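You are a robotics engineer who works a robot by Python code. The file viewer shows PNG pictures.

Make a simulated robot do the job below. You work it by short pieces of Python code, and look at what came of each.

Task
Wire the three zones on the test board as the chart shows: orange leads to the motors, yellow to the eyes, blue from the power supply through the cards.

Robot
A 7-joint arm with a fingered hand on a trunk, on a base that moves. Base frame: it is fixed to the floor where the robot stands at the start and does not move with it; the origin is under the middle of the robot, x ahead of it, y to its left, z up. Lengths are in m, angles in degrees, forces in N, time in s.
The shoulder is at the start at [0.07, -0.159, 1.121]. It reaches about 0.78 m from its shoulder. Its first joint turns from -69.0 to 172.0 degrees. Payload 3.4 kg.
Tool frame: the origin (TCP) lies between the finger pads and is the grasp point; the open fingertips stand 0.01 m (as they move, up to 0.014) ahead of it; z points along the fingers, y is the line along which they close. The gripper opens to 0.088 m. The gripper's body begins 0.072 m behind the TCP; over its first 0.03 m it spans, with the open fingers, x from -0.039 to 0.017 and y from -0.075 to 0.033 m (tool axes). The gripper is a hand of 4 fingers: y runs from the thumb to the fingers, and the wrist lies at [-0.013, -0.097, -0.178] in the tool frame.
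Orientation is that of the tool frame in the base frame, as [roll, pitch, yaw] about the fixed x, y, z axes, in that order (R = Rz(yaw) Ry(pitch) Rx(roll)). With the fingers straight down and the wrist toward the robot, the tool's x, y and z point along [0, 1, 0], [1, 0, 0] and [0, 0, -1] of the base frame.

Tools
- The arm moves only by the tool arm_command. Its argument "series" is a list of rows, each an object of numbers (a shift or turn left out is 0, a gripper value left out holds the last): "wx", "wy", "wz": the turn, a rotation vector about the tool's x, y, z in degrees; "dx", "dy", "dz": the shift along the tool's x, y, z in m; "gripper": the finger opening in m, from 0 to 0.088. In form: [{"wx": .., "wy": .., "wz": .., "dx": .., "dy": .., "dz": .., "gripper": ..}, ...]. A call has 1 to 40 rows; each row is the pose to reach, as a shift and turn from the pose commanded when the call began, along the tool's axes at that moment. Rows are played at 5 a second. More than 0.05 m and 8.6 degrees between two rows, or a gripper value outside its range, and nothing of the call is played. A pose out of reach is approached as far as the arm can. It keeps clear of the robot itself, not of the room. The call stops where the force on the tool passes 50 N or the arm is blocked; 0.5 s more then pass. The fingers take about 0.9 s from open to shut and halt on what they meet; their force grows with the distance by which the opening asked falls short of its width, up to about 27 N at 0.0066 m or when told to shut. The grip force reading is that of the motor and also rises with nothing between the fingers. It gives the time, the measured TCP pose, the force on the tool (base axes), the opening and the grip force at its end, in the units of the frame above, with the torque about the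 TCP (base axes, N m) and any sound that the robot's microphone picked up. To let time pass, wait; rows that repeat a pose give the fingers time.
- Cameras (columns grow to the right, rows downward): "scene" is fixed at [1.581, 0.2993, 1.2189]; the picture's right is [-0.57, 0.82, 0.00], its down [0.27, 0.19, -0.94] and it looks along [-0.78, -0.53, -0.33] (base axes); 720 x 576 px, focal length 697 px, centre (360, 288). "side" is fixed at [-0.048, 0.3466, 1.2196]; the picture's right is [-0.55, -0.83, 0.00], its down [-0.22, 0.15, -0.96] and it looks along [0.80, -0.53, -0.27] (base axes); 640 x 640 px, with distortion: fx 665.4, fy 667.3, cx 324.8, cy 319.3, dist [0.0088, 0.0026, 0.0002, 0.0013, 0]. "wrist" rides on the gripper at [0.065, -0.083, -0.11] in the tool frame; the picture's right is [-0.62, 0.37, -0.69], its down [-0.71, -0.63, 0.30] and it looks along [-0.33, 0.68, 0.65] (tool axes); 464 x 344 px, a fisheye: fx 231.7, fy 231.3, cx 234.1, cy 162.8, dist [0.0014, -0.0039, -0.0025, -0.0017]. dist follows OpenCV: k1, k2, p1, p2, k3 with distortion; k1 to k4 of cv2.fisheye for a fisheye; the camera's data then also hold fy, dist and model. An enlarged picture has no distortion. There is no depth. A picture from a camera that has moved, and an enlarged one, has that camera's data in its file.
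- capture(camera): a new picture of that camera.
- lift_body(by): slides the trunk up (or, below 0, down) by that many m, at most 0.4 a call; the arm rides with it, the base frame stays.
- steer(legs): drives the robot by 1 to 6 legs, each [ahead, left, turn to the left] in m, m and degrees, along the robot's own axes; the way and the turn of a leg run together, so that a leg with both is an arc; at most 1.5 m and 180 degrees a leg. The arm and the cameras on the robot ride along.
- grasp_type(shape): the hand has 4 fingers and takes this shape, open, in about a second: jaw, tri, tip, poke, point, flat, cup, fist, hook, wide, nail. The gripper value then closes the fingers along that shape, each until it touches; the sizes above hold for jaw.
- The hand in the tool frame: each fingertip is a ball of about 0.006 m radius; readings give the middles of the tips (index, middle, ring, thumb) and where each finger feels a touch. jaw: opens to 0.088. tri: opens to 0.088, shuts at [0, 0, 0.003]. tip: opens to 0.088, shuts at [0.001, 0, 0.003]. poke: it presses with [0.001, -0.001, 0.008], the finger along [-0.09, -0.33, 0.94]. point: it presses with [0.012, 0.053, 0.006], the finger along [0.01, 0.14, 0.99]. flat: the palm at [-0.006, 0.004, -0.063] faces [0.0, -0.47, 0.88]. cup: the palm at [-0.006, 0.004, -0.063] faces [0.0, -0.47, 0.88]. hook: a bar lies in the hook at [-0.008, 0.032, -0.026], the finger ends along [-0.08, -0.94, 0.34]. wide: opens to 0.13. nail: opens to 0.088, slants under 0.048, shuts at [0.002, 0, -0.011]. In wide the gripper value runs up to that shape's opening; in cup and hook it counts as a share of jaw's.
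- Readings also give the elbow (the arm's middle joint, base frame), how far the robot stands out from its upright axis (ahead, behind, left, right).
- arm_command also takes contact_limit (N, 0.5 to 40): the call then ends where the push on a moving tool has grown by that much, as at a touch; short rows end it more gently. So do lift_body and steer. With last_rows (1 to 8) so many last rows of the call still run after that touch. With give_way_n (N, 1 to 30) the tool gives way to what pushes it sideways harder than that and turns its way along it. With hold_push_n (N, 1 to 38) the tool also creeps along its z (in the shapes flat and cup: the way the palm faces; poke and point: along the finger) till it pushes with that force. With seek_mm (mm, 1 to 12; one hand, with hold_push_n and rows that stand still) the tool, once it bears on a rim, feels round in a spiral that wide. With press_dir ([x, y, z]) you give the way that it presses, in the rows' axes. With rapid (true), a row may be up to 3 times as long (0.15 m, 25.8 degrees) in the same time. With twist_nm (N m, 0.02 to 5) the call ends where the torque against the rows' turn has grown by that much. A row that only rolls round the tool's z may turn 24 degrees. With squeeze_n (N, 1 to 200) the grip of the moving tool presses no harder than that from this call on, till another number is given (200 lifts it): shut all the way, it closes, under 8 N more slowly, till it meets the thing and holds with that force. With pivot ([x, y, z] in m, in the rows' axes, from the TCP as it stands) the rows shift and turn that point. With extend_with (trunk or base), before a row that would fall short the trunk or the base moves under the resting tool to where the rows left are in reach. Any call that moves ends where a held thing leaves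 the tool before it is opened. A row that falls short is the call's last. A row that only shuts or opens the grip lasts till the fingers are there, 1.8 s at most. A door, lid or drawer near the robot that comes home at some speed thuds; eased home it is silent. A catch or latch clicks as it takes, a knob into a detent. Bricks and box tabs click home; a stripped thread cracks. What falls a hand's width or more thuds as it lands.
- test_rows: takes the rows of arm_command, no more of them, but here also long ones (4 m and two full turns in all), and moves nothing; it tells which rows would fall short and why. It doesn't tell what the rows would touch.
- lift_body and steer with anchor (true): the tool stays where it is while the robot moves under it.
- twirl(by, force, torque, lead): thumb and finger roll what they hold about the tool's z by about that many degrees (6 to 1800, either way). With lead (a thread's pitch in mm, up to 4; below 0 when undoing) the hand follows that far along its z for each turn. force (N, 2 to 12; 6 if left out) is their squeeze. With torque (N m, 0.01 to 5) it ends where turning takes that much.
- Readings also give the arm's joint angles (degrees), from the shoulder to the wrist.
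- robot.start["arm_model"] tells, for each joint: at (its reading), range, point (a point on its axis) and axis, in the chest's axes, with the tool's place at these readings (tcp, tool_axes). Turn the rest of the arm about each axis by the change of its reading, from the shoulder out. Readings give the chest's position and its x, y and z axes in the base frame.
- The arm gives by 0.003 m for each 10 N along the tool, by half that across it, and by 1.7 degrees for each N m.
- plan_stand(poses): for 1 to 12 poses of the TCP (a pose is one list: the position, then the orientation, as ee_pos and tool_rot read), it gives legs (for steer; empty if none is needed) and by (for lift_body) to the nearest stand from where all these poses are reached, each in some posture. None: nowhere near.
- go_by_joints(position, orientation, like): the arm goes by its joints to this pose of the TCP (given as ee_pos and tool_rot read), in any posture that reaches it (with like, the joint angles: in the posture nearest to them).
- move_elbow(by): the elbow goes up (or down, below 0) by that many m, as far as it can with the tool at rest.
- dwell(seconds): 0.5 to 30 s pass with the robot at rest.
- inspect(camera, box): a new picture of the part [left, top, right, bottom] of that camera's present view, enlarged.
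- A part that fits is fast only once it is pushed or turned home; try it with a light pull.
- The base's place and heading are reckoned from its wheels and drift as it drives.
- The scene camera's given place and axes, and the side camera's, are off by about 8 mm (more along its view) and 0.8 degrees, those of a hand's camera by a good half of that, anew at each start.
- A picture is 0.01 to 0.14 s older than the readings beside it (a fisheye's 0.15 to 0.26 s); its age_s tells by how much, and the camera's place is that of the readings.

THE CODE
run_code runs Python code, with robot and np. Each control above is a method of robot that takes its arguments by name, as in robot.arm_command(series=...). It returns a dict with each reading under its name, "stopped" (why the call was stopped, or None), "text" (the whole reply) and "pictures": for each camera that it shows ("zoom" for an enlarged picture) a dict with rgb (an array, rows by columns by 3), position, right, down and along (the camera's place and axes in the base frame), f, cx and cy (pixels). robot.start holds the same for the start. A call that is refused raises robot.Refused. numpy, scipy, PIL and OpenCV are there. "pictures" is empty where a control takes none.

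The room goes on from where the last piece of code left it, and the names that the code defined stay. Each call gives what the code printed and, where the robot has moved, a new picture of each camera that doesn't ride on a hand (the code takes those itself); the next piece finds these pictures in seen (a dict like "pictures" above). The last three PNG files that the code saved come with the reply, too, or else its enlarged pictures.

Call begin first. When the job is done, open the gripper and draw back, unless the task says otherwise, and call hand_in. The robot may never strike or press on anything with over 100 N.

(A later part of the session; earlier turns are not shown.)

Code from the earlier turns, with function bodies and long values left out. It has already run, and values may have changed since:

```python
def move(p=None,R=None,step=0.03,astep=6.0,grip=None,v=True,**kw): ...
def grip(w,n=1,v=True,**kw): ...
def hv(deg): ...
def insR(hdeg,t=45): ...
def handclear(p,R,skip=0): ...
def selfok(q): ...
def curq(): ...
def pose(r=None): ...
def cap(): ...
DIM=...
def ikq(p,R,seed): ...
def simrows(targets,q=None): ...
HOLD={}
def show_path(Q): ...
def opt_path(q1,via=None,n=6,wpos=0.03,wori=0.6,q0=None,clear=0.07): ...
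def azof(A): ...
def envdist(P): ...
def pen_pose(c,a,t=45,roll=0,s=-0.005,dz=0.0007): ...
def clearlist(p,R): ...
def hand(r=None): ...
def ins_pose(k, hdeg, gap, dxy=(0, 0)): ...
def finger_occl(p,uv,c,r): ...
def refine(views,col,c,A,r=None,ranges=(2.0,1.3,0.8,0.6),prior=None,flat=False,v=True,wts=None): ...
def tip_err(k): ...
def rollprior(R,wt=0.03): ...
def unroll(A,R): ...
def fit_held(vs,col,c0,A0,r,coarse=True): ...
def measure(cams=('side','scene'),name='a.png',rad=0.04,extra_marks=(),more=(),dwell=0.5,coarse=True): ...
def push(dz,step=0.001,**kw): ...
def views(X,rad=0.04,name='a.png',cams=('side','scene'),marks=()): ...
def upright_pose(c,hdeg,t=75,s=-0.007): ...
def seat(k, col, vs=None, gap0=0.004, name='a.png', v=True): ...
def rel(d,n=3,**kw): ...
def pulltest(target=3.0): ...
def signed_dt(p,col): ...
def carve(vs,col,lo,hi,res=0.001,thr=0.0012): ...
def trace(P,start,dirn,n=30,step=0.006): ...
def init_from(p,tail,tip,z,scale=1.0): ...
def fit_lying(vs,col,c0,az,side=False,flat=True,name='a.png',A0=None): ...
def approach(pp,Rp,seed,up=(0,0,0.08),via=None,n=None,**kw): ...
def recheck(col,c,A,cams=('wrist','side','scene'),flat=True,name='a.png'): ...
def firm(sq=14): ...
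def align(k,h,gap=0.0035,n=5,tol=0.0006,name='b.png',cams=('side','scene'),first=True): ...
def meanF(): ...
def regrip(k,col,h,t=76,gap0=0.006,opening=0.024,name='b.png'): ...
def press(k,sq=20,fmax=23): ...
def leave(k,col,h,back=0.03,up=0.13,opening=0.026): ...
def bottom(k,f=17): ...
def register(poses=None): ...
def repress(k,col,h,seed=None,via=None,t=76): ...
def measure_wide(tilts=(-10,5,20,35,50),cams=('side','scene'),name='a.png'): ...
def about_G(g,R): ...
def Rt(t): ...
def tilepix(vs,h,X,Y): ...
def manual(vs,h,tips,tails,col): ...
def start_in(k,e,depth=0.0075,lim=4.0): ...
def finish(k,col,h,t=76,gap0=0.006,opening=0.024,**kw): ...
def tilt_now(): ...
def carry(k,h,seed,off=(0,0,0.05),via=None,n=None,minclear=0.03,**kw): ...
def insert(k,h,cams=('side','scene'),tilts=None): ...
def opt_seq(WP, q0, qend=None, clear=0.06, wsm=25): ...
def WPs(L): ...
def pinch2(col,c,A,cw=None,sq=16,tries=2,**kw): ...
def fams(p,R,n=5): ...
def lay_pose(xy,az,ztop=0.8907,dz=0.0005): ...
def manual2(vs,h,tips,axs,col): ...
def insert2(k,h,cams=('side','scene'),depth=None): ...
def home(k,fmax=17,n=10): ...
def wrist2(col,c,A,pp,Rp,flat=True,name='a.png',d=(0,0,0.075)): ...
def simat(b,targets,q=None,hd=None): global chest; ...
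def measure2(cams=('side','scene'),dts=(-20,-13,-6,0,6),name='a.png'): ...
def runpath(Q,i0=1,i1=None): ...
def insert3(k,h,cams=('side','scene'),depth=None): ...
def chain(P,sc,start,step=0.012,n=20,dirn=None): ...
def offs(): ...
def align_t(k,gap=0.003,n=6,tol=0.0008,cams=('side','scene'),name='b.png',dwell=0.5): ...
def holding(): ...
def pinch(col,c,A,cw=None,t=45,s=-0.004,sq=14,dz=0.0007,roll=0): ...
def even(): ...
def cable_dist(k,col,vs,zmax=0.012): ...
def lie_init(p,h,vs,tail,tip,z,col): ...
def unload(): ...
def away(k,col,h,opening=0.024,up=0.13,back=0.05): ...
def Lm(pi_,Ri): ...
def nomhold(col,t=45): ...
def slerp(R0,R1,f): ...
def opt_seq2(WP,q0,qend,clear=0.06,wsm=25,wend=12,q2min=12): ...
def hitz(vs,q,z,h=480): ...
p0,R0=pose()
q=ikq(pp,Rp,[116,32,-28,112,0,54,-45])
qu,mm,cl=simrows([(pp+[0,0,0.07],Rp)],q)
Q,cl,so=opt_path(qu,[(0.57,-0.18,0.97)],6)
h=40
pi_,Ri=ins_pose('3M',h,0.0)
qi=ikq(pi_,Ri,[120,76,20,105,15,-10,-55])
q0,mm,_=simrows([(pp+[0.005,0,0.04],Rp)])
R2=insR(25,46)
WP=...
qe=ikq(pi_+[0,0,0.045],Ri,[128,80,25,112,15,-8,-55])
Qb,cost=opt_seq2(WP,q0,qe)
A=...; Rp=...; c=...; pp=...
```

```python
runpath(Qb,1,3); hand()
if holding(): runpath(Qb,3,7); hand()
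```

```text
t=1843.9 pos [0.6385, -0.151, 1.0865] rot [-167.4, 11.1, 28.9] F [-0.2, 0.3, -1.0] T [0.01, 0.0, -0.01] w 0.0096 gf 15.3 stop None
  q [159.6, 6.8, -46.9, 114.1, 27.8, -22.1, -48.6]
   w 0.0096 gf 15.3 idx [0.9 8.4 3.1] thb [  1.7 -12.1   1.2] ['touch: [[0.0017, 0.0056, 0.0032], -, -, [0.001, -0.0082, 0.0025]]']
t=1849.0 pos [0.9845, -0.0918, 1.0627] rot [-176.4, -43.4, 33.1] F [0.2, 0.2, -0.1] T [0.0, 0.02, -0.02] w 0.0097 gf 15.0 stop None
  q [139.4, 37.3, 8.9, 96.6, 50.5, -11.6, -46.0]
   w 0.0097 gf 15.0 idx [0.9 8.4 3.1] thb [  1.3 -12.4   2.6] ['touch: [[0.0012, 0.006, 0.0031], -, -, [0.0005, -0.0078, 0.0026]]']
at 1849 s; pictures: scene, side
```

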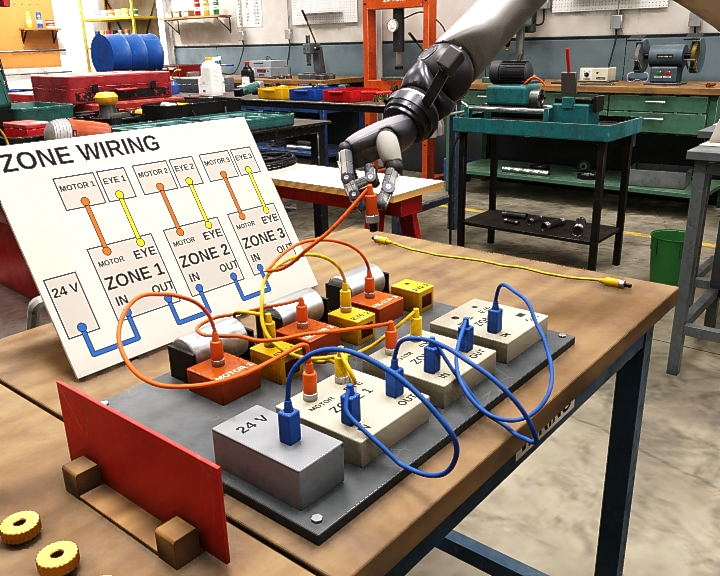

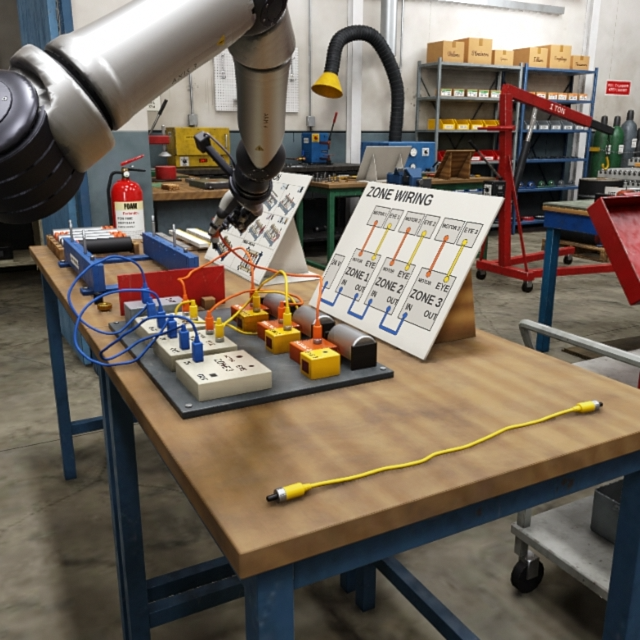

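```python
runpath(Qb,7); hand()
if holding():
    c,A=measure2(dts=(-20,-10,0,10)); print(offs(),tilt_now()); tip_err('3M')
```

```text
t=1851.4 pos [0.8455, -0.0678, 0.9706] rot [-179.8, -43.8, 40.2] F [0.2, 0.2, 0.1] T [-0.03, 0.01, -0.01] w 0.0097 gf 15.3 stop None
  q [157.2, 71.3, -11.2, 111.9, 20.8, -9.0, -54.2]
   w 0.0097 gf 15.3 idx [0.9 8.4 3.1] thb [  1.3 -12.4   2.6] ['touch: [[0.0007, 0.0055, 0.0026], -, -, [0.001, -0.0081, 0.0026]]']
[111, 176, 217, 178, 224, 176, 205, 181]
refine c [ 0.85   -0.0723  0.9664] a [-0.0305  0.0222 -0.9993] az 144.0 baz -50.0 ['122/133', '115/131']
in hand c [-1.1 -1.4  4.7] tilt 45.7 skew -1.8 b [-0.02   1.     0.024]
   w 0.0097 gf 15.3 idx [0.9 8.4 3.1] thb [  1.3 -12.4   2.6] ['touch: [[0.0007, 0.0063, 0.0028], -, -, [0.0007, -0.009, 0.0021]]']
0.8 45.67319839054376
tip-socket mm [ 0.2 -1.6 50.1] lean deg [-1.7  1.3]
at 1852 s; pictures: scene, side, a.png
```

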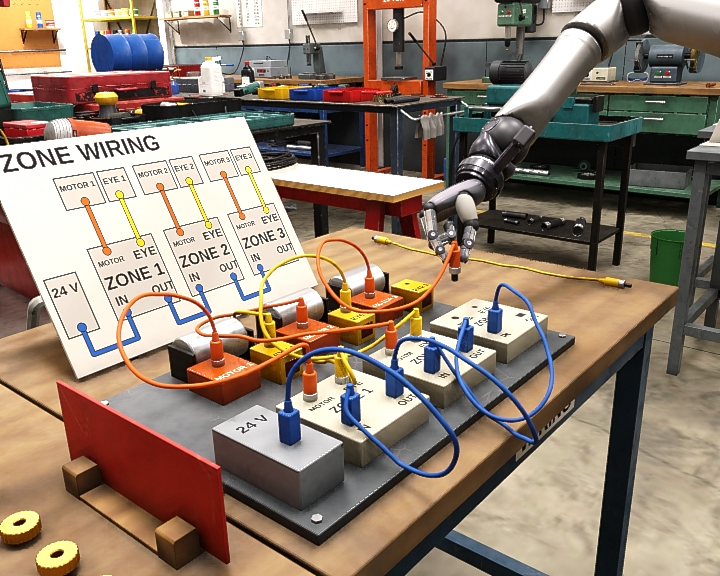

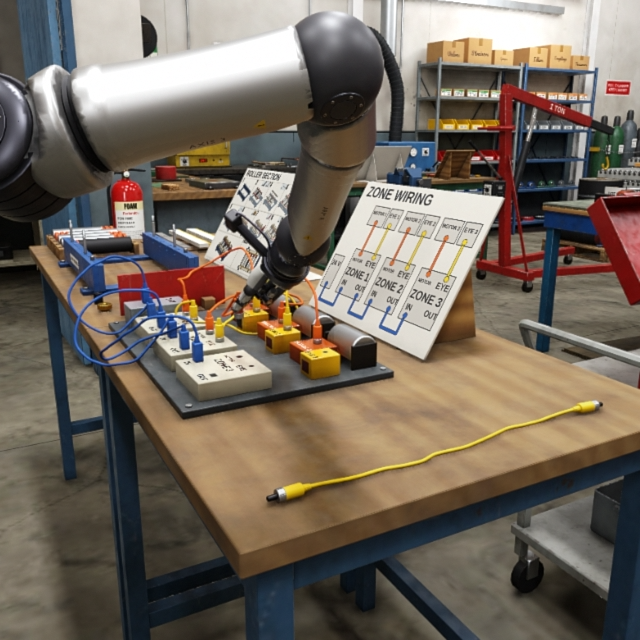

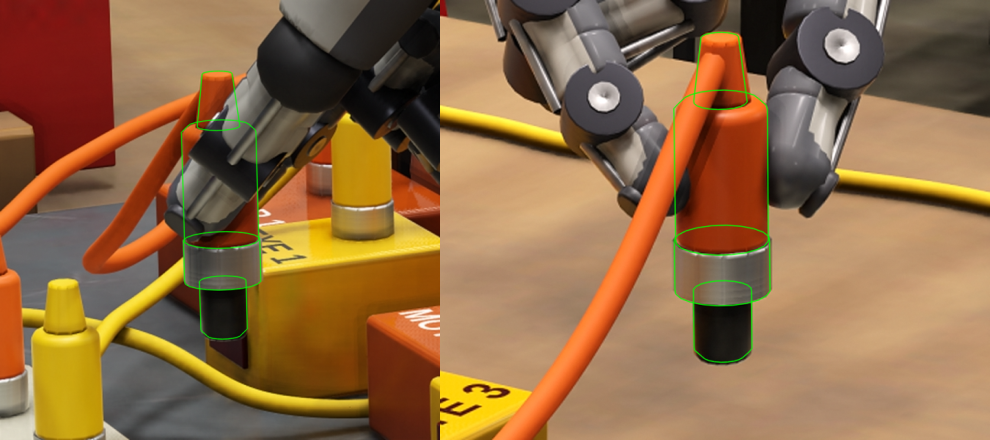

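```python
pi_,Ri=ins_pose('3M',40,0.025); move(pi_,Ri,step=0.012,astep=4,v=False); hand()
gap=insert3('3M',40); print(gap)
```

```text
w 0.0097 gf 14.9 idx [0.9 8.4 3.1] thb [  1.3 -12.4   2.6] ['touch: [[0.0013, 0.0066, 0.0022], -, -, [0.0009, -0.0081, 0.0021]]']
hand clearance at depth (np.float64(0.02024336892003887), 5)
9 ['122/133', '106/113'] tip-socket mm [ 1.1 -2.3 12.9] lean deg [-0.1 -0.2] 
8 ['116/128', '114/124'] 1.7 tip-socket mm [0.2 0.  6.9] lean deg [-0.1 -0.3] 
in hand c [-1.   1.3  5.9] tilt 45.1 skew -1.7 b [-0.019  1.     0.023]
   w 0.0097 gf 15.1 idx [0.9 8.4 3.1] thb [  1.3 -12.4   2.6] ['touch: [[0.0015, 0.0056, 0.0034], -, -, [0.0006, -0.0082, 0.0012]]']
dz -10.2 F [-1.4, -0.5, 2.9] stop None
   w 0.0098 gf 14.9 idx [0.9 8.4 3.1] thb [  1.3 -12.4   2.6] ['touch: [[0.001, 0.0067, 0.0035], -, -, [0.0013, -0.0085, 0.0019]]']
z 0.9169 F [-0.89, 0.48, 3.59] gf 15.0 tips [[0.9, 8.4, 3.1], [1.3, -12.4, 2.6]] 
z 0.9145 F [0.22, -0.21, 5.82] gf 14.9 tips [[0.9, 8.4, 3.1], [2.6, -12.0, 1.9]] 
estimated depth mm 6.1
seat 3M gap mm [0.3 0.4 5.3] lean [-2.1 -1.4] score 206
0.0052904482434973366
at 1861 s; pictures: scene, side, b.png, a.png
```

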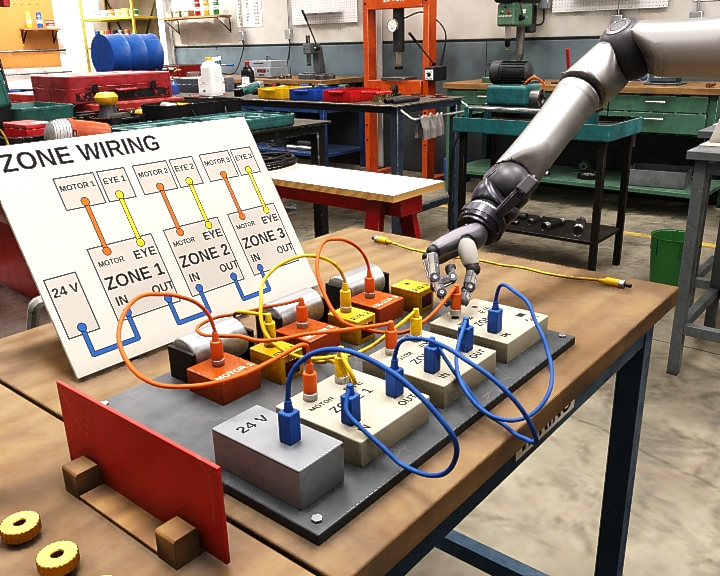

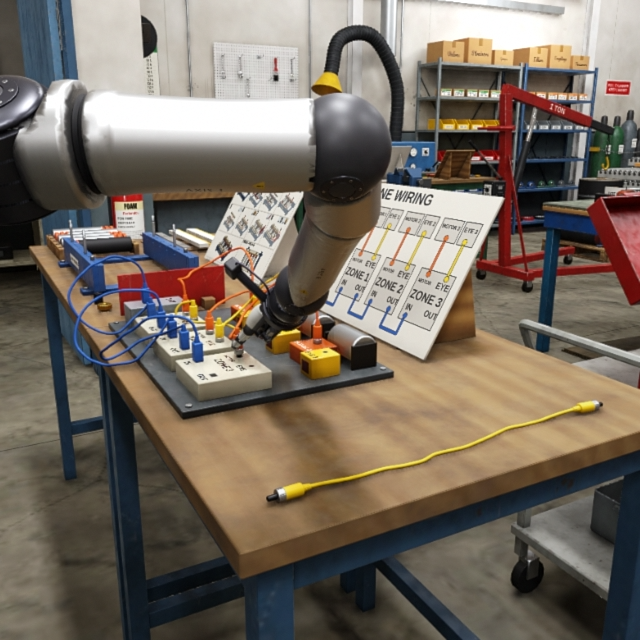

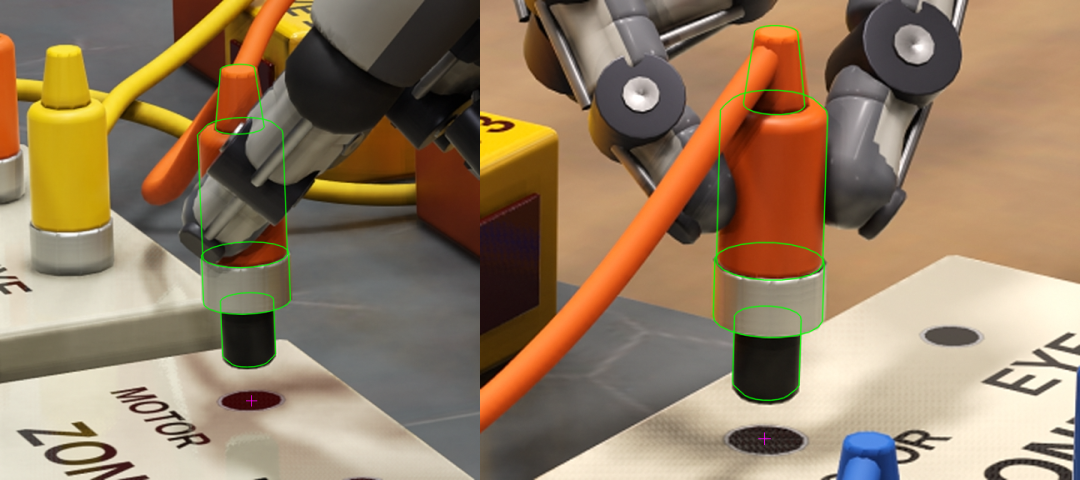

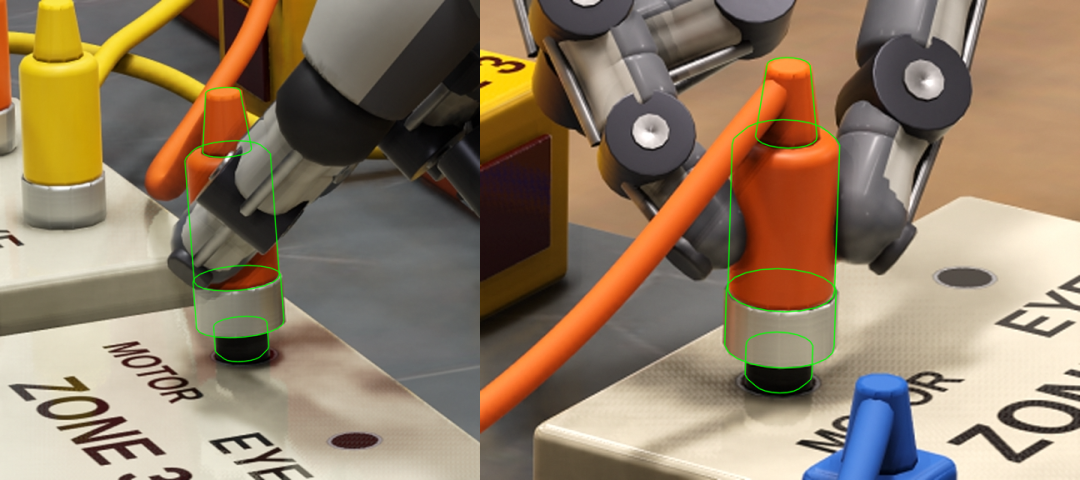

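```python
grip(0.0,n=2,squeeze_n=20,v=False); hand()
sn=home('3M'); print(sn)
c,A,gap=seat('3M','O',gap0=0.001)
if sn and gap<0.0005:
    unload(); grip(0.021,n=2,v=False); p0,R0=pose()
    move(p0-hv(40)*0.022+[0,0,0.008],step=0.008,v=False)
    print(simrows([(p0-hv(40)*0.05+[0,0,0.08],R0)]))
    print(away('3M','O',40,opening=0.022,up=0.06,back=0.03)); print(curq())
```

```text
w 0.0081 gf 19.6 idx [0.5 8.  3.6] thb [  2.5 -11.6   2.6] ['touch: [[0.0008, 0.0056, 0.0023], -, -, [0.0021, -0.0081, 0.0026]]']
z 0.9130 F [0.2, -0.29, 8.69] gf 20.4 tips [[0.5, 8.0, 3.6], [1.2, -11.2, 2.3]] 
z 0.9119 F [0.03, 0.2, 10.41] gf 20.3 tips [[0.5, 8.0, 3.6], [1.7, -10.3, 2.1]] 
z 0.9089 F [-1.0, -0.27, 9.49] gf 20.1 tips [[2.3, 8.2, 3.6], [0.8, -11.3, 2.2]] ['heard: snap']
z 0.9079 F [-3.16, 0.69, 11.79] gf 19.9 tips [[2.3, 8.2, 3.6], [0.8, -11.3, 2.2]] 
z 0.9074 F [-3.91, -0.25, 15.68] gf 20.1 tips [[2.3, 8.2, 3.6], [0.8, -11.3, 2.2]] 
True
seat 3M gap mm [-0.3  0.3 -0.5] lean [-1.9 -1.2] score 163
z 0.9088 F [-0.87, 0.31, 7.39] gf 19.8 tips [[2.3, 8.2, 3.6], [0.8, -11.3, 2.2]] 
z 0.9092 F [-1.45, 0.61, 2.98] gf 20.2 tips [[2.3, 8.2, 3.6], [-0.4, -10.9, 2.3]] 
(array([170.    ,  70.9375, -28.4174, 107.6202,  19.2643, -18.6608, -54.7556]), -1, np.float64(0.04344415337286466))
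seat 3M gap mm [ 0.1  0.1 -0.4] lean [ 0.1 -1.1] score 270
-0.00040704746562747474
[167.1  70.4 -25.2 106.   27.9 -19.8 -63.4]
at 1876 s; pictures: scene, side, a.png, b.png
```

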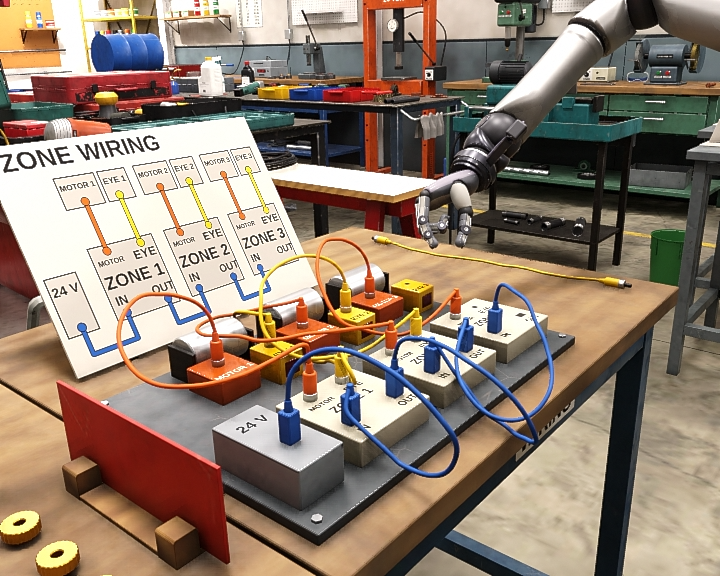

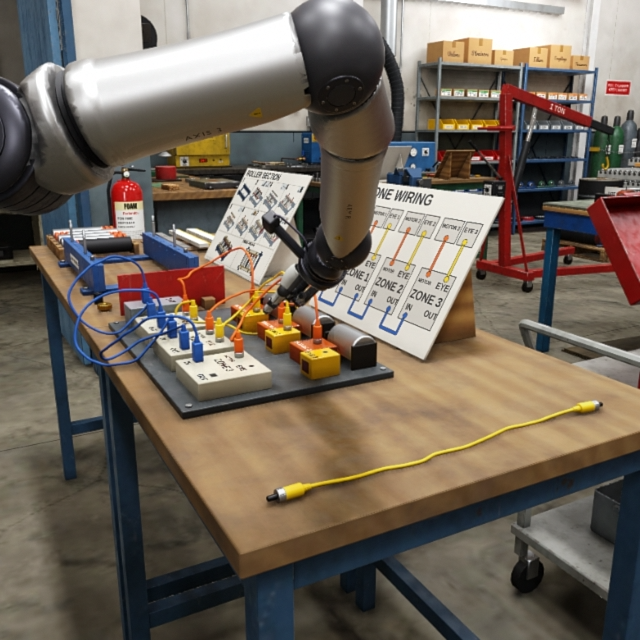

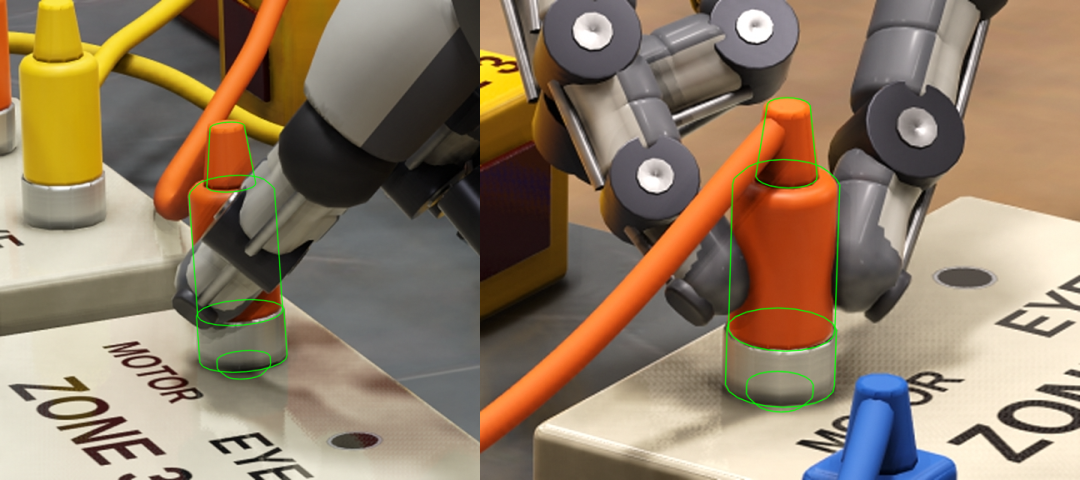

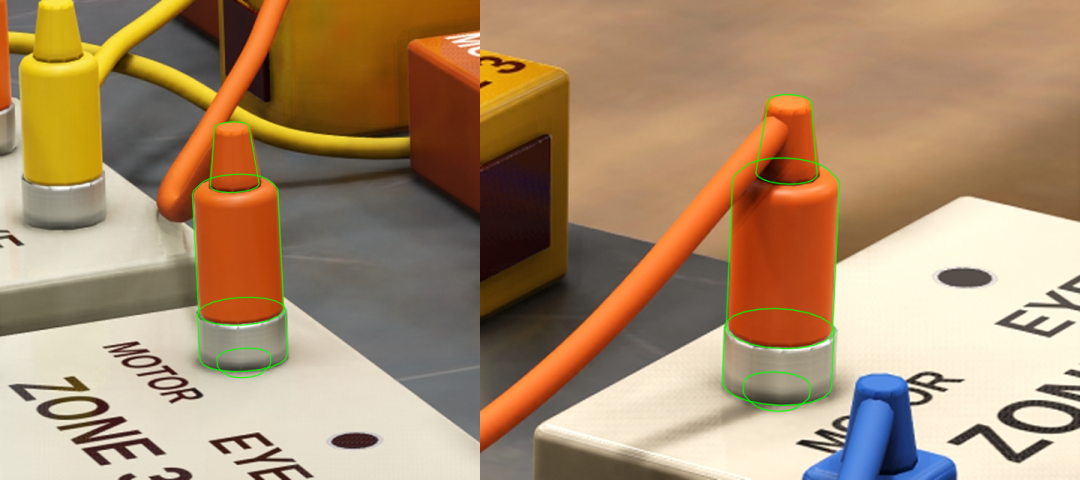

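```python
vs=views([0.512,0.03,0.858],0.04,name=None)
c,A=fit_lying(vs,'Y',np.array([0.512,0.03,0.8578]),85,name='b.png'); print(c,azof(A))
pp,Rp=pen_pose(c,A[:,0],47,s=-0.004,dz=0.0002); print(clearlist(pp,Rp)); F=fams(pp,Rp)
for t in (47,38):
  nomhold('Y',t)
  for h in (-15,-30,-45,-60):
    pi_,Ri=ins_pose('E3',h,-0.0105); print(t,h,handclear(pi_,Ri,2)); fams(pi_,Ri,2)
HOLD.clear()
q=ikq(pp,Rp,[110,30,-22,95,-20,-68,100]); qu,mm,cl=simrows([(pp+[0,0,0.07],Rp)],q); print(q.round(0),qu.round(0),mm)
Q,cl,so=opt_path(qu,[(0.74,-0.08,1.03),(0.62,-0.04,1.02)],6); show_path(Q)
```

```text
refine c [0.5132 0.0375 0.8579] a [0.0434 0.9991 0.    ] az 87.5 baz 177.5 ['160/202', '214/229']
[0.5132 0.0375 0.8579] 87.51099838120263
[ 1.  1. 10. 23. 45. 10. 19. 28. 32. 47. 30. 44. 65. 49. 58. 90. 16. 50.]
    43 [115, 38, -26, 100, -29, -60, 104]
    37 [129, 63, -16, 100, 121, 77, -56]
    28 [88, 5, -50, 100, 31, -61, 59]
    11 [76, 92, 62, 100, 97, 104, -47]
    10 [98, 93, 41, 100, -85, -105, 133]
47 -15 (np.float64(0.018801916075895812), 2)
    30 [123, 22, -24, 114, -16, 49, 70]
    30 [137, 59, -10, 114, -5, 42, 19]
47 -30 (np.float64(0.022791547145105347), 5)
    28 [119, 8, -24, 116, 6, 46, 77]
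    28 [122, 77, 21, 116, 12, 60, -6]
47 -45 (np.float64(0.022791547145105347), 5)
    29 [125, 26, -6, 114, 35, 53, 43]
    29 [118, 62, 21, 114, 26, 71, 10]
47 -60 (np.float64(0.022791547145105347), 5)
    34 [122, 28, 3, 109, 55, 61, 36]
    31 [108, 58, 34, 109, 39, 83, 14]
38 -15 (np.float64(0.018195327576268967), 2)
    31 [118, 23, -25, 113, -20, 60, 79]
    31 [136, 66, -9, 113, -19, 45, 28]
38 -30 (np.float64(0.020766933184968812), 5)
    27 [117, 15, -21, 116, 4, 58, 79]
    27 [125, 69, 7, 116, 0, 60, 17]
38 -45 (np.float64(0.020766933184968812), 5)
    28 [117, 8, -16, 115, 28, 54, 75]
    28 [118, 56, 13, 115, 18, 73, 28]
38 -60 (np.float64(0.0182335167721769), 11)
    33 [118, 23, 0, 111, 49, 65, 52]
    27 [103, 58, 36, 111, 28, 87, 23]
[107.  26. -32. 100. -10. -56.  90.] [121.  21. -40. 109. -12. -59.  87.] 34.97456277168207
path cost 7.4 clear 0.053 self 0.103
[167.  70. -25. 106.  28. -20. -63.] [ 0.807 -0.106  0.975] a [ 0.55  0.43 -0.71] y [ 0.64 -0.77  0.03] elbow [0.46 0.02 1.28]
[156.  41. -28. 104.  26. -36. -34.] [ 0.765 -0.092  1.001] a [ 0.3   0.62 -0.72] y [ 0.54 -0.73 -0.41] elbow [0.56 0.04 1.38]
[155.  24. -37. 108.  19. -44.  -7.] [ 0.709 -0.073  1.021] a [ 0.21  0.68 -0.7 ] y [ 0.16 -0.73 -0.67] elbow [0.61 0.08 1.42]
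[152.  16. -43. 112.  10. -48.  18.] [ 0.649 -0.053  1.02 ] a [ 0.19  0.7  -0.69] y [-0.31 -0.63 -0.72] elbow [0.65 0.09 1.43]
[144.  14. -46. 113.   1. -52.  41.] [ 0.598 -0.027  0.999] a [ 0.16  0.71 -0.68] y [-0.69 -0.41 -0.59] elbow [0.68 0.08 1.41]
[132.  16. -44. 112.  -6. -56.  64.] [0.555 0.002 0.965] a [ 0.11  0.73 -0.68] y [-0.93 -0.17 -0.33] elbow [0.7  0.05 1.37]
[121.  21. -40. 109. -12. -59.  87.] [0.512 0.032 0.93 ] a [ 0.03  0.73 -0.68] y [-1.    0.04 -0.  ] elbow [0.7  0.02 1.31]
at 1876 s; pictures: b.png
```

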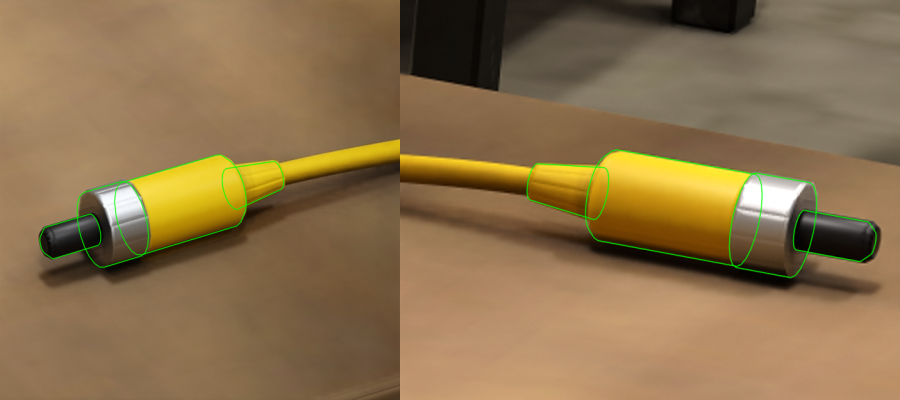

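```python
runpath(Q)
move(pp+[0,0,0.025],Rp,step=0.015,v=False)
c,A,cw=recheck('Y',c,A)
pp,Rp=pen_pose(c,A[:,0],47,s=-0.004,dz=0.0002)
nomhold('Y',47)
h=-42; pi_,Ri=ins_pose('E3',h,0.0)
qi=ikq(pi_,Ri,[124,40,2,114,30,58,30]); qe,mm,cl=simrows([(pi_+[0,0,0.045],Ri)],qi); print(qi.round(0),qe.round(0),mm)
q0,mm,_=simrows([(pp+[0.002,0.015,0.015],Rp),(pp+[0.012,0.035,0.04],Rp)]); print(q0.round(0),mm)
WP=WPs([((0.59,0.015,0.96),0.008,slerp(Rp,Ri,0.12),12),((0.66,-0.05,1.005),0.01,slerp(Rp,Ri,0.38),16),((0.72,-0.11,1.015),0.01,slerp(Rp,Ri,0.65),16),((0.765,-0.16,1.0),0.008,slerp(Rp,Ri,0.9),8),(pi_+[0,0,0.045],0.002,Ri,1)])
Q,cost=opt_seq2(WP,q0,qe); show_path(Q); print([round(float(selfok(q)),3) for q in Q])
HOLD.clear()
```

```text
t=1882.8 pos [0.5086, 0.0364, 0.9313] rot [180.0, 47.1, -92.1] F [0.1, -0.5, 0.2] T [-0.01, 0.01, -0.01] w 0.0217 gf 0.1 stop None
  q [119.1, 19.4, -41.3, 109.3, -9.0, -58.7, 84.5]
refine c [0.5134 0.0375 0.8579] a [0.0399 0.9992 0.    ] az 87.7 baz 177.7 ['43/78', '140/194', '202/231']
moved mm [ 0.2 -0.   0. ] wrist offset [-2.4  1.1  0.1]
[129.  37.  -3. 116.  30.  57.  33.] [139.  35.  -7. 120.  35.  54.  29.] 23.510879154454457
[115.  19. -36. 114.  -8. -52.  89.] 30.324300037066664
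seq cost 6.7 clear 0.041 self 0.071
[115.  19. -36. 114.  -8. -52.  89.] [0.525 0.067 0.9  ] a [0.04 1.   0.  ] y [-1.    0.04  0.  ] elbow [0.72 0.02 1.29]
[134.  11. -37. 117.  -9. -53.  88.] [0.59  0.015 0.96 ] a [-0.04  0.98 -0.19] y [-0.98 -0.07 -0.17] elbow [0.72 0.07 1.38]
[152.   9. -37. 121.  -6. -38.  77.] [ 0.659 -0.051  1.004] a [-0.1   0.85 -0.52] y [-0.82 -0.37 -0.44] elbow [0.68 0.11 1.44]
[156.  10. -34. 126.   6.  -7.  60.] [ 0.72  -0.111  1.014] a [-0.09  0.53 -0.85] y [-0.6  -0.71 -0.38] elbow [0.66 0.12 1.44]
[146.  14. -23. 125.  25.  26.  47.] [ 0.765 -0.16   1.   ] a [-0.04  0.16 -0.99] y [-0.59 -0.8  -0.11] elbow [0.68 0.09 1.41]
[139.  30.  -9. 121.  35.  51.  33.] [ 0.78  -0.182  0.973] a [ 0.  0. -1.] y [-0.67 -0.74 -0.  ] elbow [0.65 0.03 1.37]
[0.174, 0.133, 0.079, 0.071, 0.106, 0.164]
at 1885 s; pictures: scene, side, a.png
```

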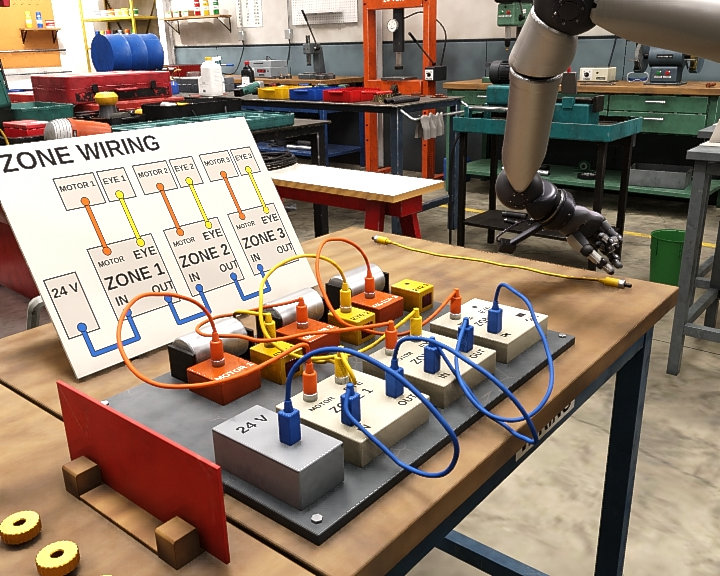

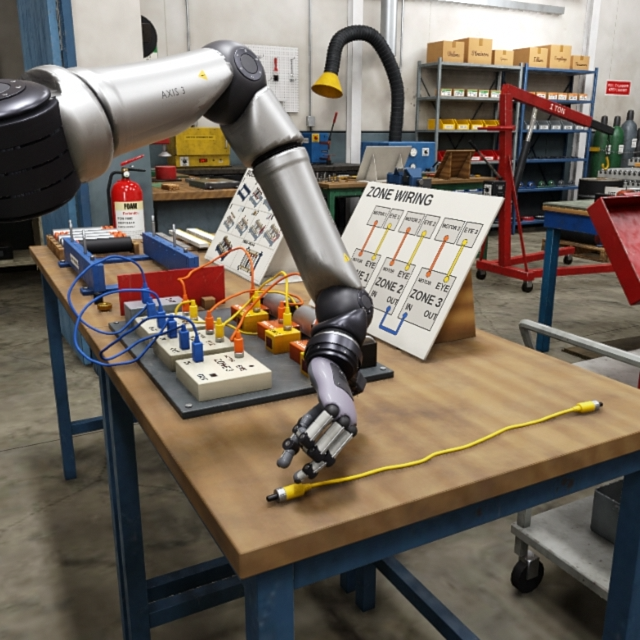

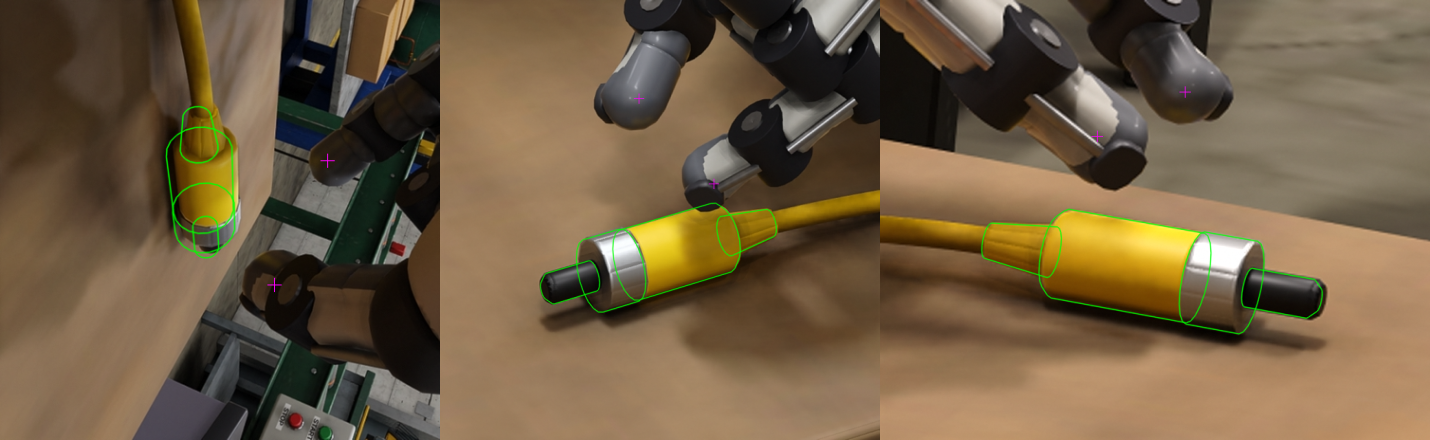

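```python
for i in range(3):
    cm=(c+cw)/2; cm[1]=c[1]
    pp,Rp=pinch2('Y',c,A,cm,t=47,s=-0.004,sq=15,dz=0.0002,tries=1)
    print(even(), pose()[0]-pp, offs())
    if even(): break
    grip(0.022,n=3,v=False); move(pp+[0,0,0.02],Rp,step=0.01,v=False)
    c,A,cw=recheck('Y',c,A)
if even():
    move(pp+[0,0.003,0.008],Rp,step=0.004,v=False); hand()
    move(pp+[0.002,0.015,0.015],Rp,step=0.01,v=False)
    move(pp+[0.012,0.035,0.04],Rp,step=0.01,v=False); hand()
    if holding(): measure2(); print(offs())
```

```text
at pinch: err mm [-0.1  1.2 -1.5] F [-0.3, -0.7, 1.9] None ['touch: [[0.0019, 0.0194, 0.0105], -, -, [0.0024, -0.0212, 0.0094]]']
z 0.8587 F [0.15, 0.85, 4.03] gf 0.0 tips [[0.1, 17.5, 1.8], [-0.4, -18.5, 3.2]] 
   err mm [-0.3  0.8 -1.2] ['touch: [[0.0032, 0.0181, 0.0102], -, -, [0.0017, -0.0212, 0.0118]]']
   w 0.0065 gf 15.2 idx [ 2.6 13.3  4. ] thb [-1.2 -8.3  1.9] ['touch: [[0.0018, 0.0111, 0.0055], -, -, [-0.0008, -0.0039, 0.0029]]']
in hand c [-1.1 -2.6  4.6] tilt 47.2 skew -0.2 b [-0.002  1.     0.002]
False [-0.002   0.0018  0.0004] 0.6
refine c [0.5096 0.0378 0.8576] a [0.0072 1.     0.    ] az 89.6 baz 179.6 ['56/90', '142/183', '182/215']
moved mm [-3.8  0.3 -0.3] wrist offset [-0.8 -1.3 -0.6]
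at pinch: err mm [ 0.6 -0.7  1. ] F [0.2, 0.6, 0.6] None []
z 0.8583 F [0.3, -0.36, 0.92] gf 0.0 tips [[-0.3, 17.5, 3.1], [-0.7, -17.9, 2.8]] 
   err mm [-1.5 -0.8 -0.9] ['touch: [-, -, -, [0.0035, -0.0208, 0.0103]]']
   w 0.0096 gf 8.1 idx [ 1.1 11.5  3.5] thb [  0.2 -10.5   2.6] ['touch: [[0.0013, 0.0083, 0.0051], -, -, [0.0005, -0.0064, 0.003]]']
in hand c [-3.1 -2.2  6.2] tilt 47.4 skew 0.2 b [0.005 1.    0.   ]
True [-0.0017 -0.0008  0.0001] 0.3
   w 0.0103 gf 6.5 idx [-0.3 11.4  2.1] thb [  0.2 -10.5   2.6] ['touch: [[0.0001, 0.0072, 0.0032], -, -, [-0.0003, -0.0075, 0.0021]]']
   w 0.0103 gf 6.9 idx [-0.3 11.4  2.1] thb [  0.2 -10.5   2.6] ['touch: [[-0.0005, 0.0074, 0.0027], -, -, [-0.0001, -0.0072, 0.0018]]']
[82, 268, 118, 265, 268, 267, 174, 268, 86, 267]
refine c [0.5215 0.0725 0.8976] a [0.0267 0.9996 0.0093] az 88.5 baz 178.5 ['127/138', '141/153']
in hand c [-4.4 -1.7  4.5] tilt 46.2 skew -0.9 b [-0.003  1.     0.018]
   w 0.0103 gf 6.4 idx [-0.3 11.4  2.1] thb [  0.2 -10.5   2.6] ['touch: [[0.0004, 0.007, 0.0026], -, -, [-0.0008, -0.0072, 0.0013]]']
-1.8
at 1903 s; pictures: scene, side, a.png
```

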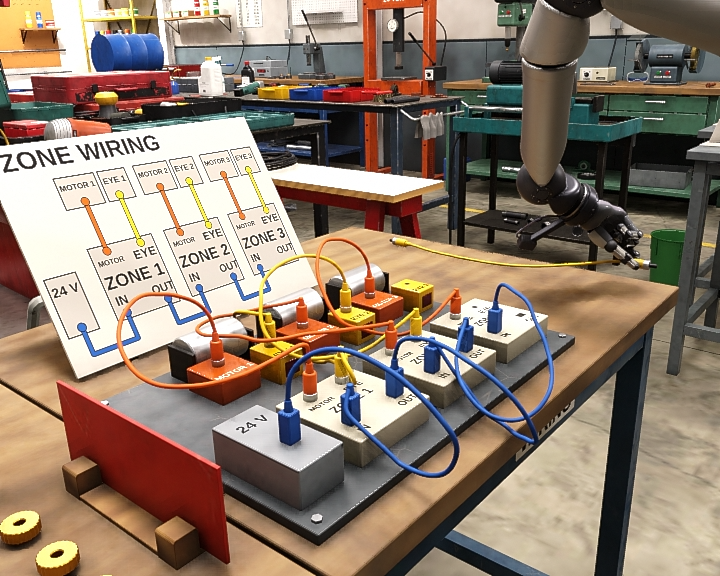

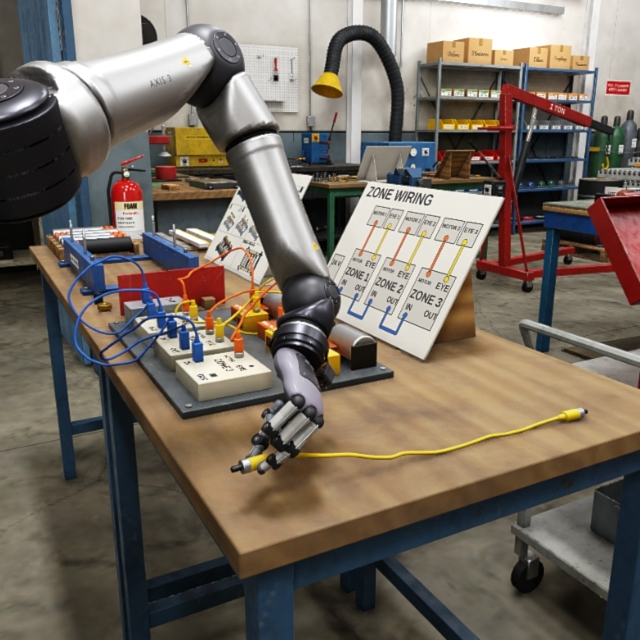

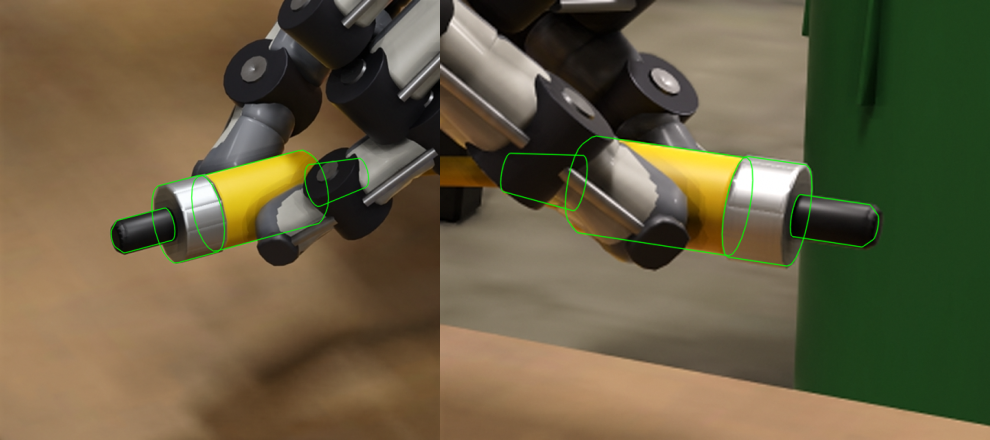

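```python
runpath(Q,1,4); hand()
if holding(): runpath(Q,4); hand()
if holding():
    c,A=measure2(dts=(-20,-10,0,10)); print(offs(),tilt_now()); tip_err('E3')
```

```text
t=1906.8 pos [0.7161, -0.1062, 1.0154] rot [-157.1, -17.5, -46.8] F [-0.1, 0.2, 0.3] T [-0.01, -0.01, 0.01] w 0.0089 gf 7.1 stop None
  q [155.9, 9.5, -33.6, 125.7, 4.4, -7.4, 61.8]
   w 0.0089 gf 7.1 idx [ 1.2 10.8  3.1] thb [  0.  -10.7   2.5] ['touch: [[0.0007, 0.0068, 0.003], -, -, [0.0008, -0.0068, 0.0028]]']
t=1909.6 pos [0.7762, -0.1759, 0.9744] rot [-179.9, -43.1, -41.7] F [-0.2, 0.6, 0.5] T [0.04, -0.03, -0.01] w 0.0099 gf 6.5 stop None
  q [138.7, 30.1, -9.2, 120.8, 35.1, 51.5, 33.4]
   w 0.0099 gf 6.5 idx [ 0.  10.   2.8] thb [  0.1 -10.4   2.1] ['touch: [[0.0, 0.0067, 0.0031], -, -, [-0.0004, -0.007, 0.0028]]']
[140, 200, 143, 132, 233, 138, 120, 198]
refine c [ 0.7825 -0.184   0.9671] a [-0.0139  0.0622 -0.998 ] az 102.6 baz -131.6 ['94/102', '132/141']
in hand c [-2.  -1.3  5.2] tilt 43.9 skew -2.0 b [-0.016  0.999  0.032]
   w 0.0099 gf 6.9 idx [ 0.  10.   2.8] thb [  0.1 -10.4   2.1] ['touch: [[0.0009, 0.0073, 0.0036], -, -, [-0.0007, -0.0061, 0.0027]]']
0.6 43.91313336362429
tip-socket mm [ 0.1  0.3 45. ] lean deg [-0.8  3.6]
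at 1910 s; pictures: scene, side, a.png
```

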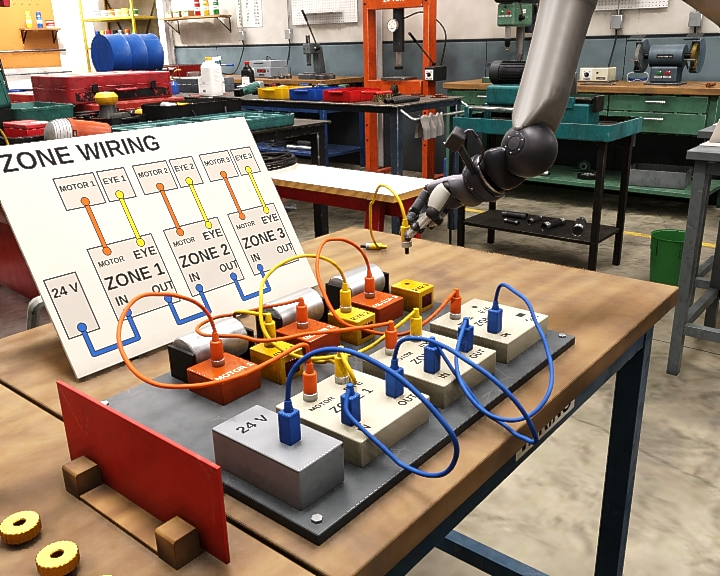

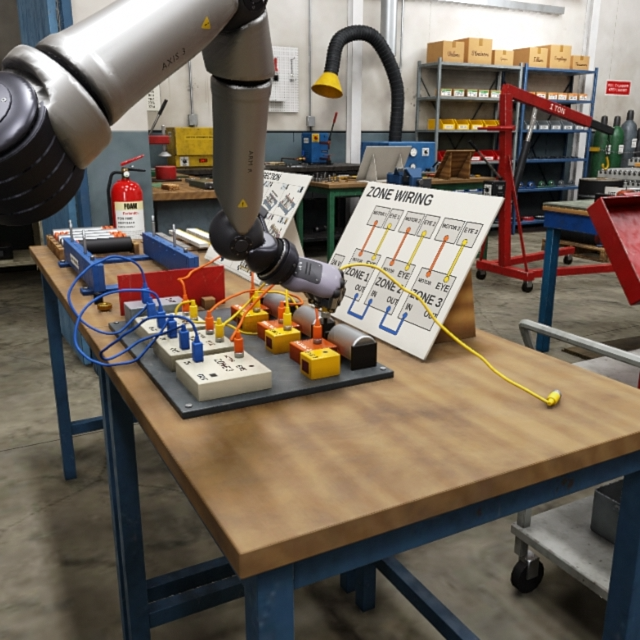

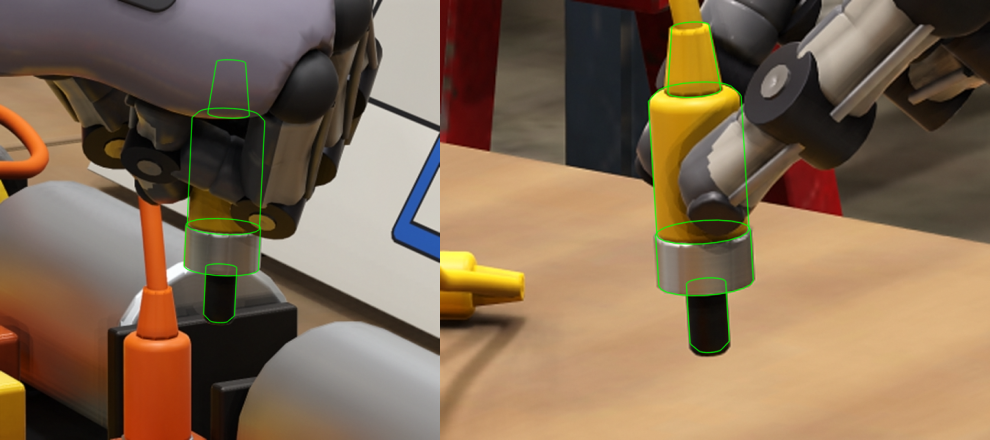

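```python
pi_,Ri=ins_pose('E3',h,0.025); move(pi_,Ri,step=0.01,astep=4,v=False); hand()
gap=insert3('E3',h); print(gap)
```

```text
w 0.0099 gf 7.0 idx [ 0.  10.   2.8] thb [  0.1 -10.4   2.1] ['touch: [[0.0014, 0.0064, 0.0021], -, -, [-0.0002, -0.0069, 0.0032]]']
hand clearance at depth (np.float64(0.020695313989437365), 5)
1.2 ['76/94', '133/140'] tip-socket mm [-0.3 -1.1 12.1] lean deg [ 0.1 -0.7] 
1.2 ['78/82', '132/134'] 1.3 tip-socket mm [-0.9 -0.7  6.9] lean deg [-2.2 -3.3] 
1.2 ['78/81', '136/142'] 1.1 tip-socket mm [-0.4 -0.5  3.8] lean deg [-1.7 -2.5] 
1.2 ['78/81', '135/141'] 1.1 tip-socket mm [-0.5 -0.6  3.8] lean deg [-2.  -2.7] 
1.2 ['76/81', '134/140'] 1.7 tip-socket mm [1.1 0.6 3.1] lean deg [-0.6 -1.7] 
1.2 ['77/81', '134/137'] 1.3 tip-socket mm [ 0.9 -0.6  3.1] lean deg [-0.2 -1.7] 
NOT ALIGNED
None
at 1918 s; pictures: scene, side, b.png
```

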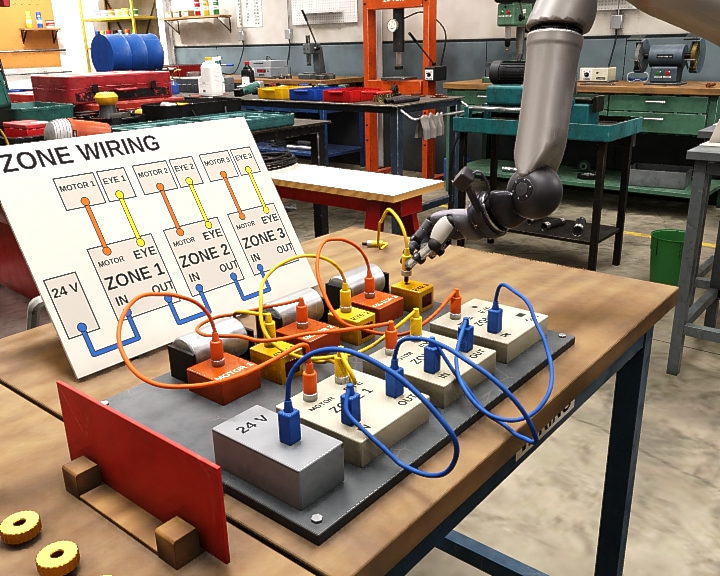

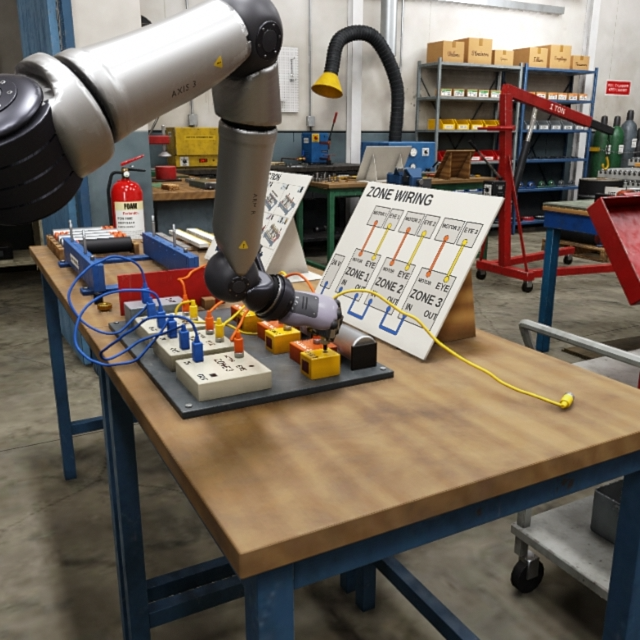

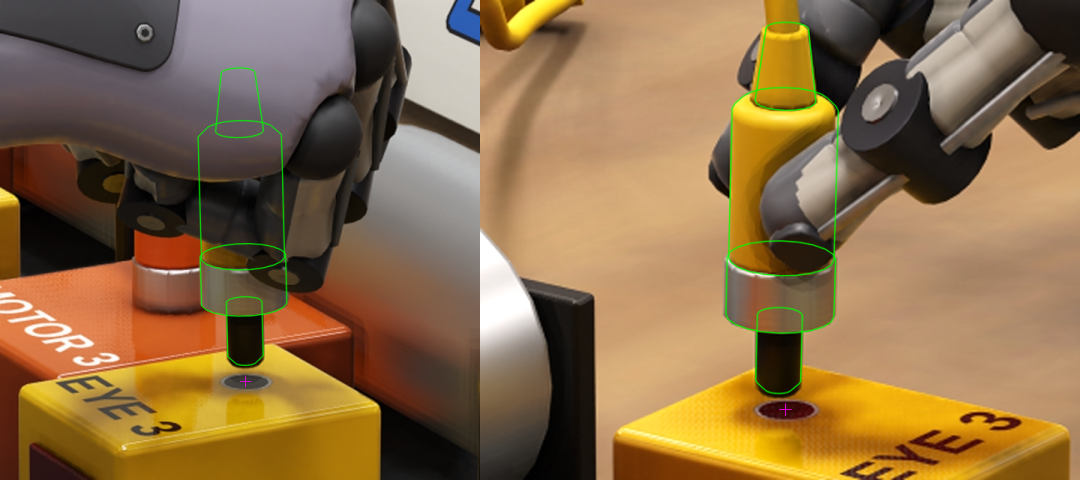

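```python
e=align_t('E3',tol=0.00065,n=5)
print(e)
if e is not None:
    d=start_in('E3',e,depth=0.006)
    c,A,gap=seat('E3','Y',gap0=DIM['Y']['tl']-d+0.001)
```

```text
1.2 ['77/82', '132/133'] 1.1 tip-socket mm [0.3 0.6 3.1] lean deg [-0.7 -1.9] 
in hand c [-1.3 -0.4  5.3] tilt 44.5 skew -0.5 b [0.002 1.    0.014]
   w 0.0081 gf 6.9 idx [0.8 9.7 2.9] thb [  0.  -10.2   3.6] ['touch: [[0.0014, 0.007, 0.0029], -, -, [0.0, -0.007, 0.0032]]']
[0.0003 0.0006 0.0031]
dz -4.9 F [-0.9, -0.1, 1.2] stop None
   w 0.0078 gf 7.3 idx [1.  9.9 3.8] thb [  0.  -10.2   3.6] ['touch: [[0.0009, 0.0062, 0.0036], -, -, [0.0008, -0.0066, 0.0035]]']
z 0.9232 F [-0.08, -0.02, 2.74] gf 15.3 tips [[-0.3, 9.7, 2.5], [1.2, -11.4, 2.8]] 
z 0.9209 F [-0.71, -0.67, 4.39] gf 15.4 tips [[0.6, 10.4, 3.0], [1.2, -11.4, 2.8]] 
z 0.9197 F [-0.8, -0.47, 5.85] gf 14.8 tips [[0.6, 10.4, 3.0], [1.2, -11.4, 2.8]] 
estimated depth mm 7.0
seat E3 gap mm [-0.2  0.6  5.4] lean [-1.8 -2.8] score 167
at 1925 s; pictures: scene, side, b.png, a.png
```

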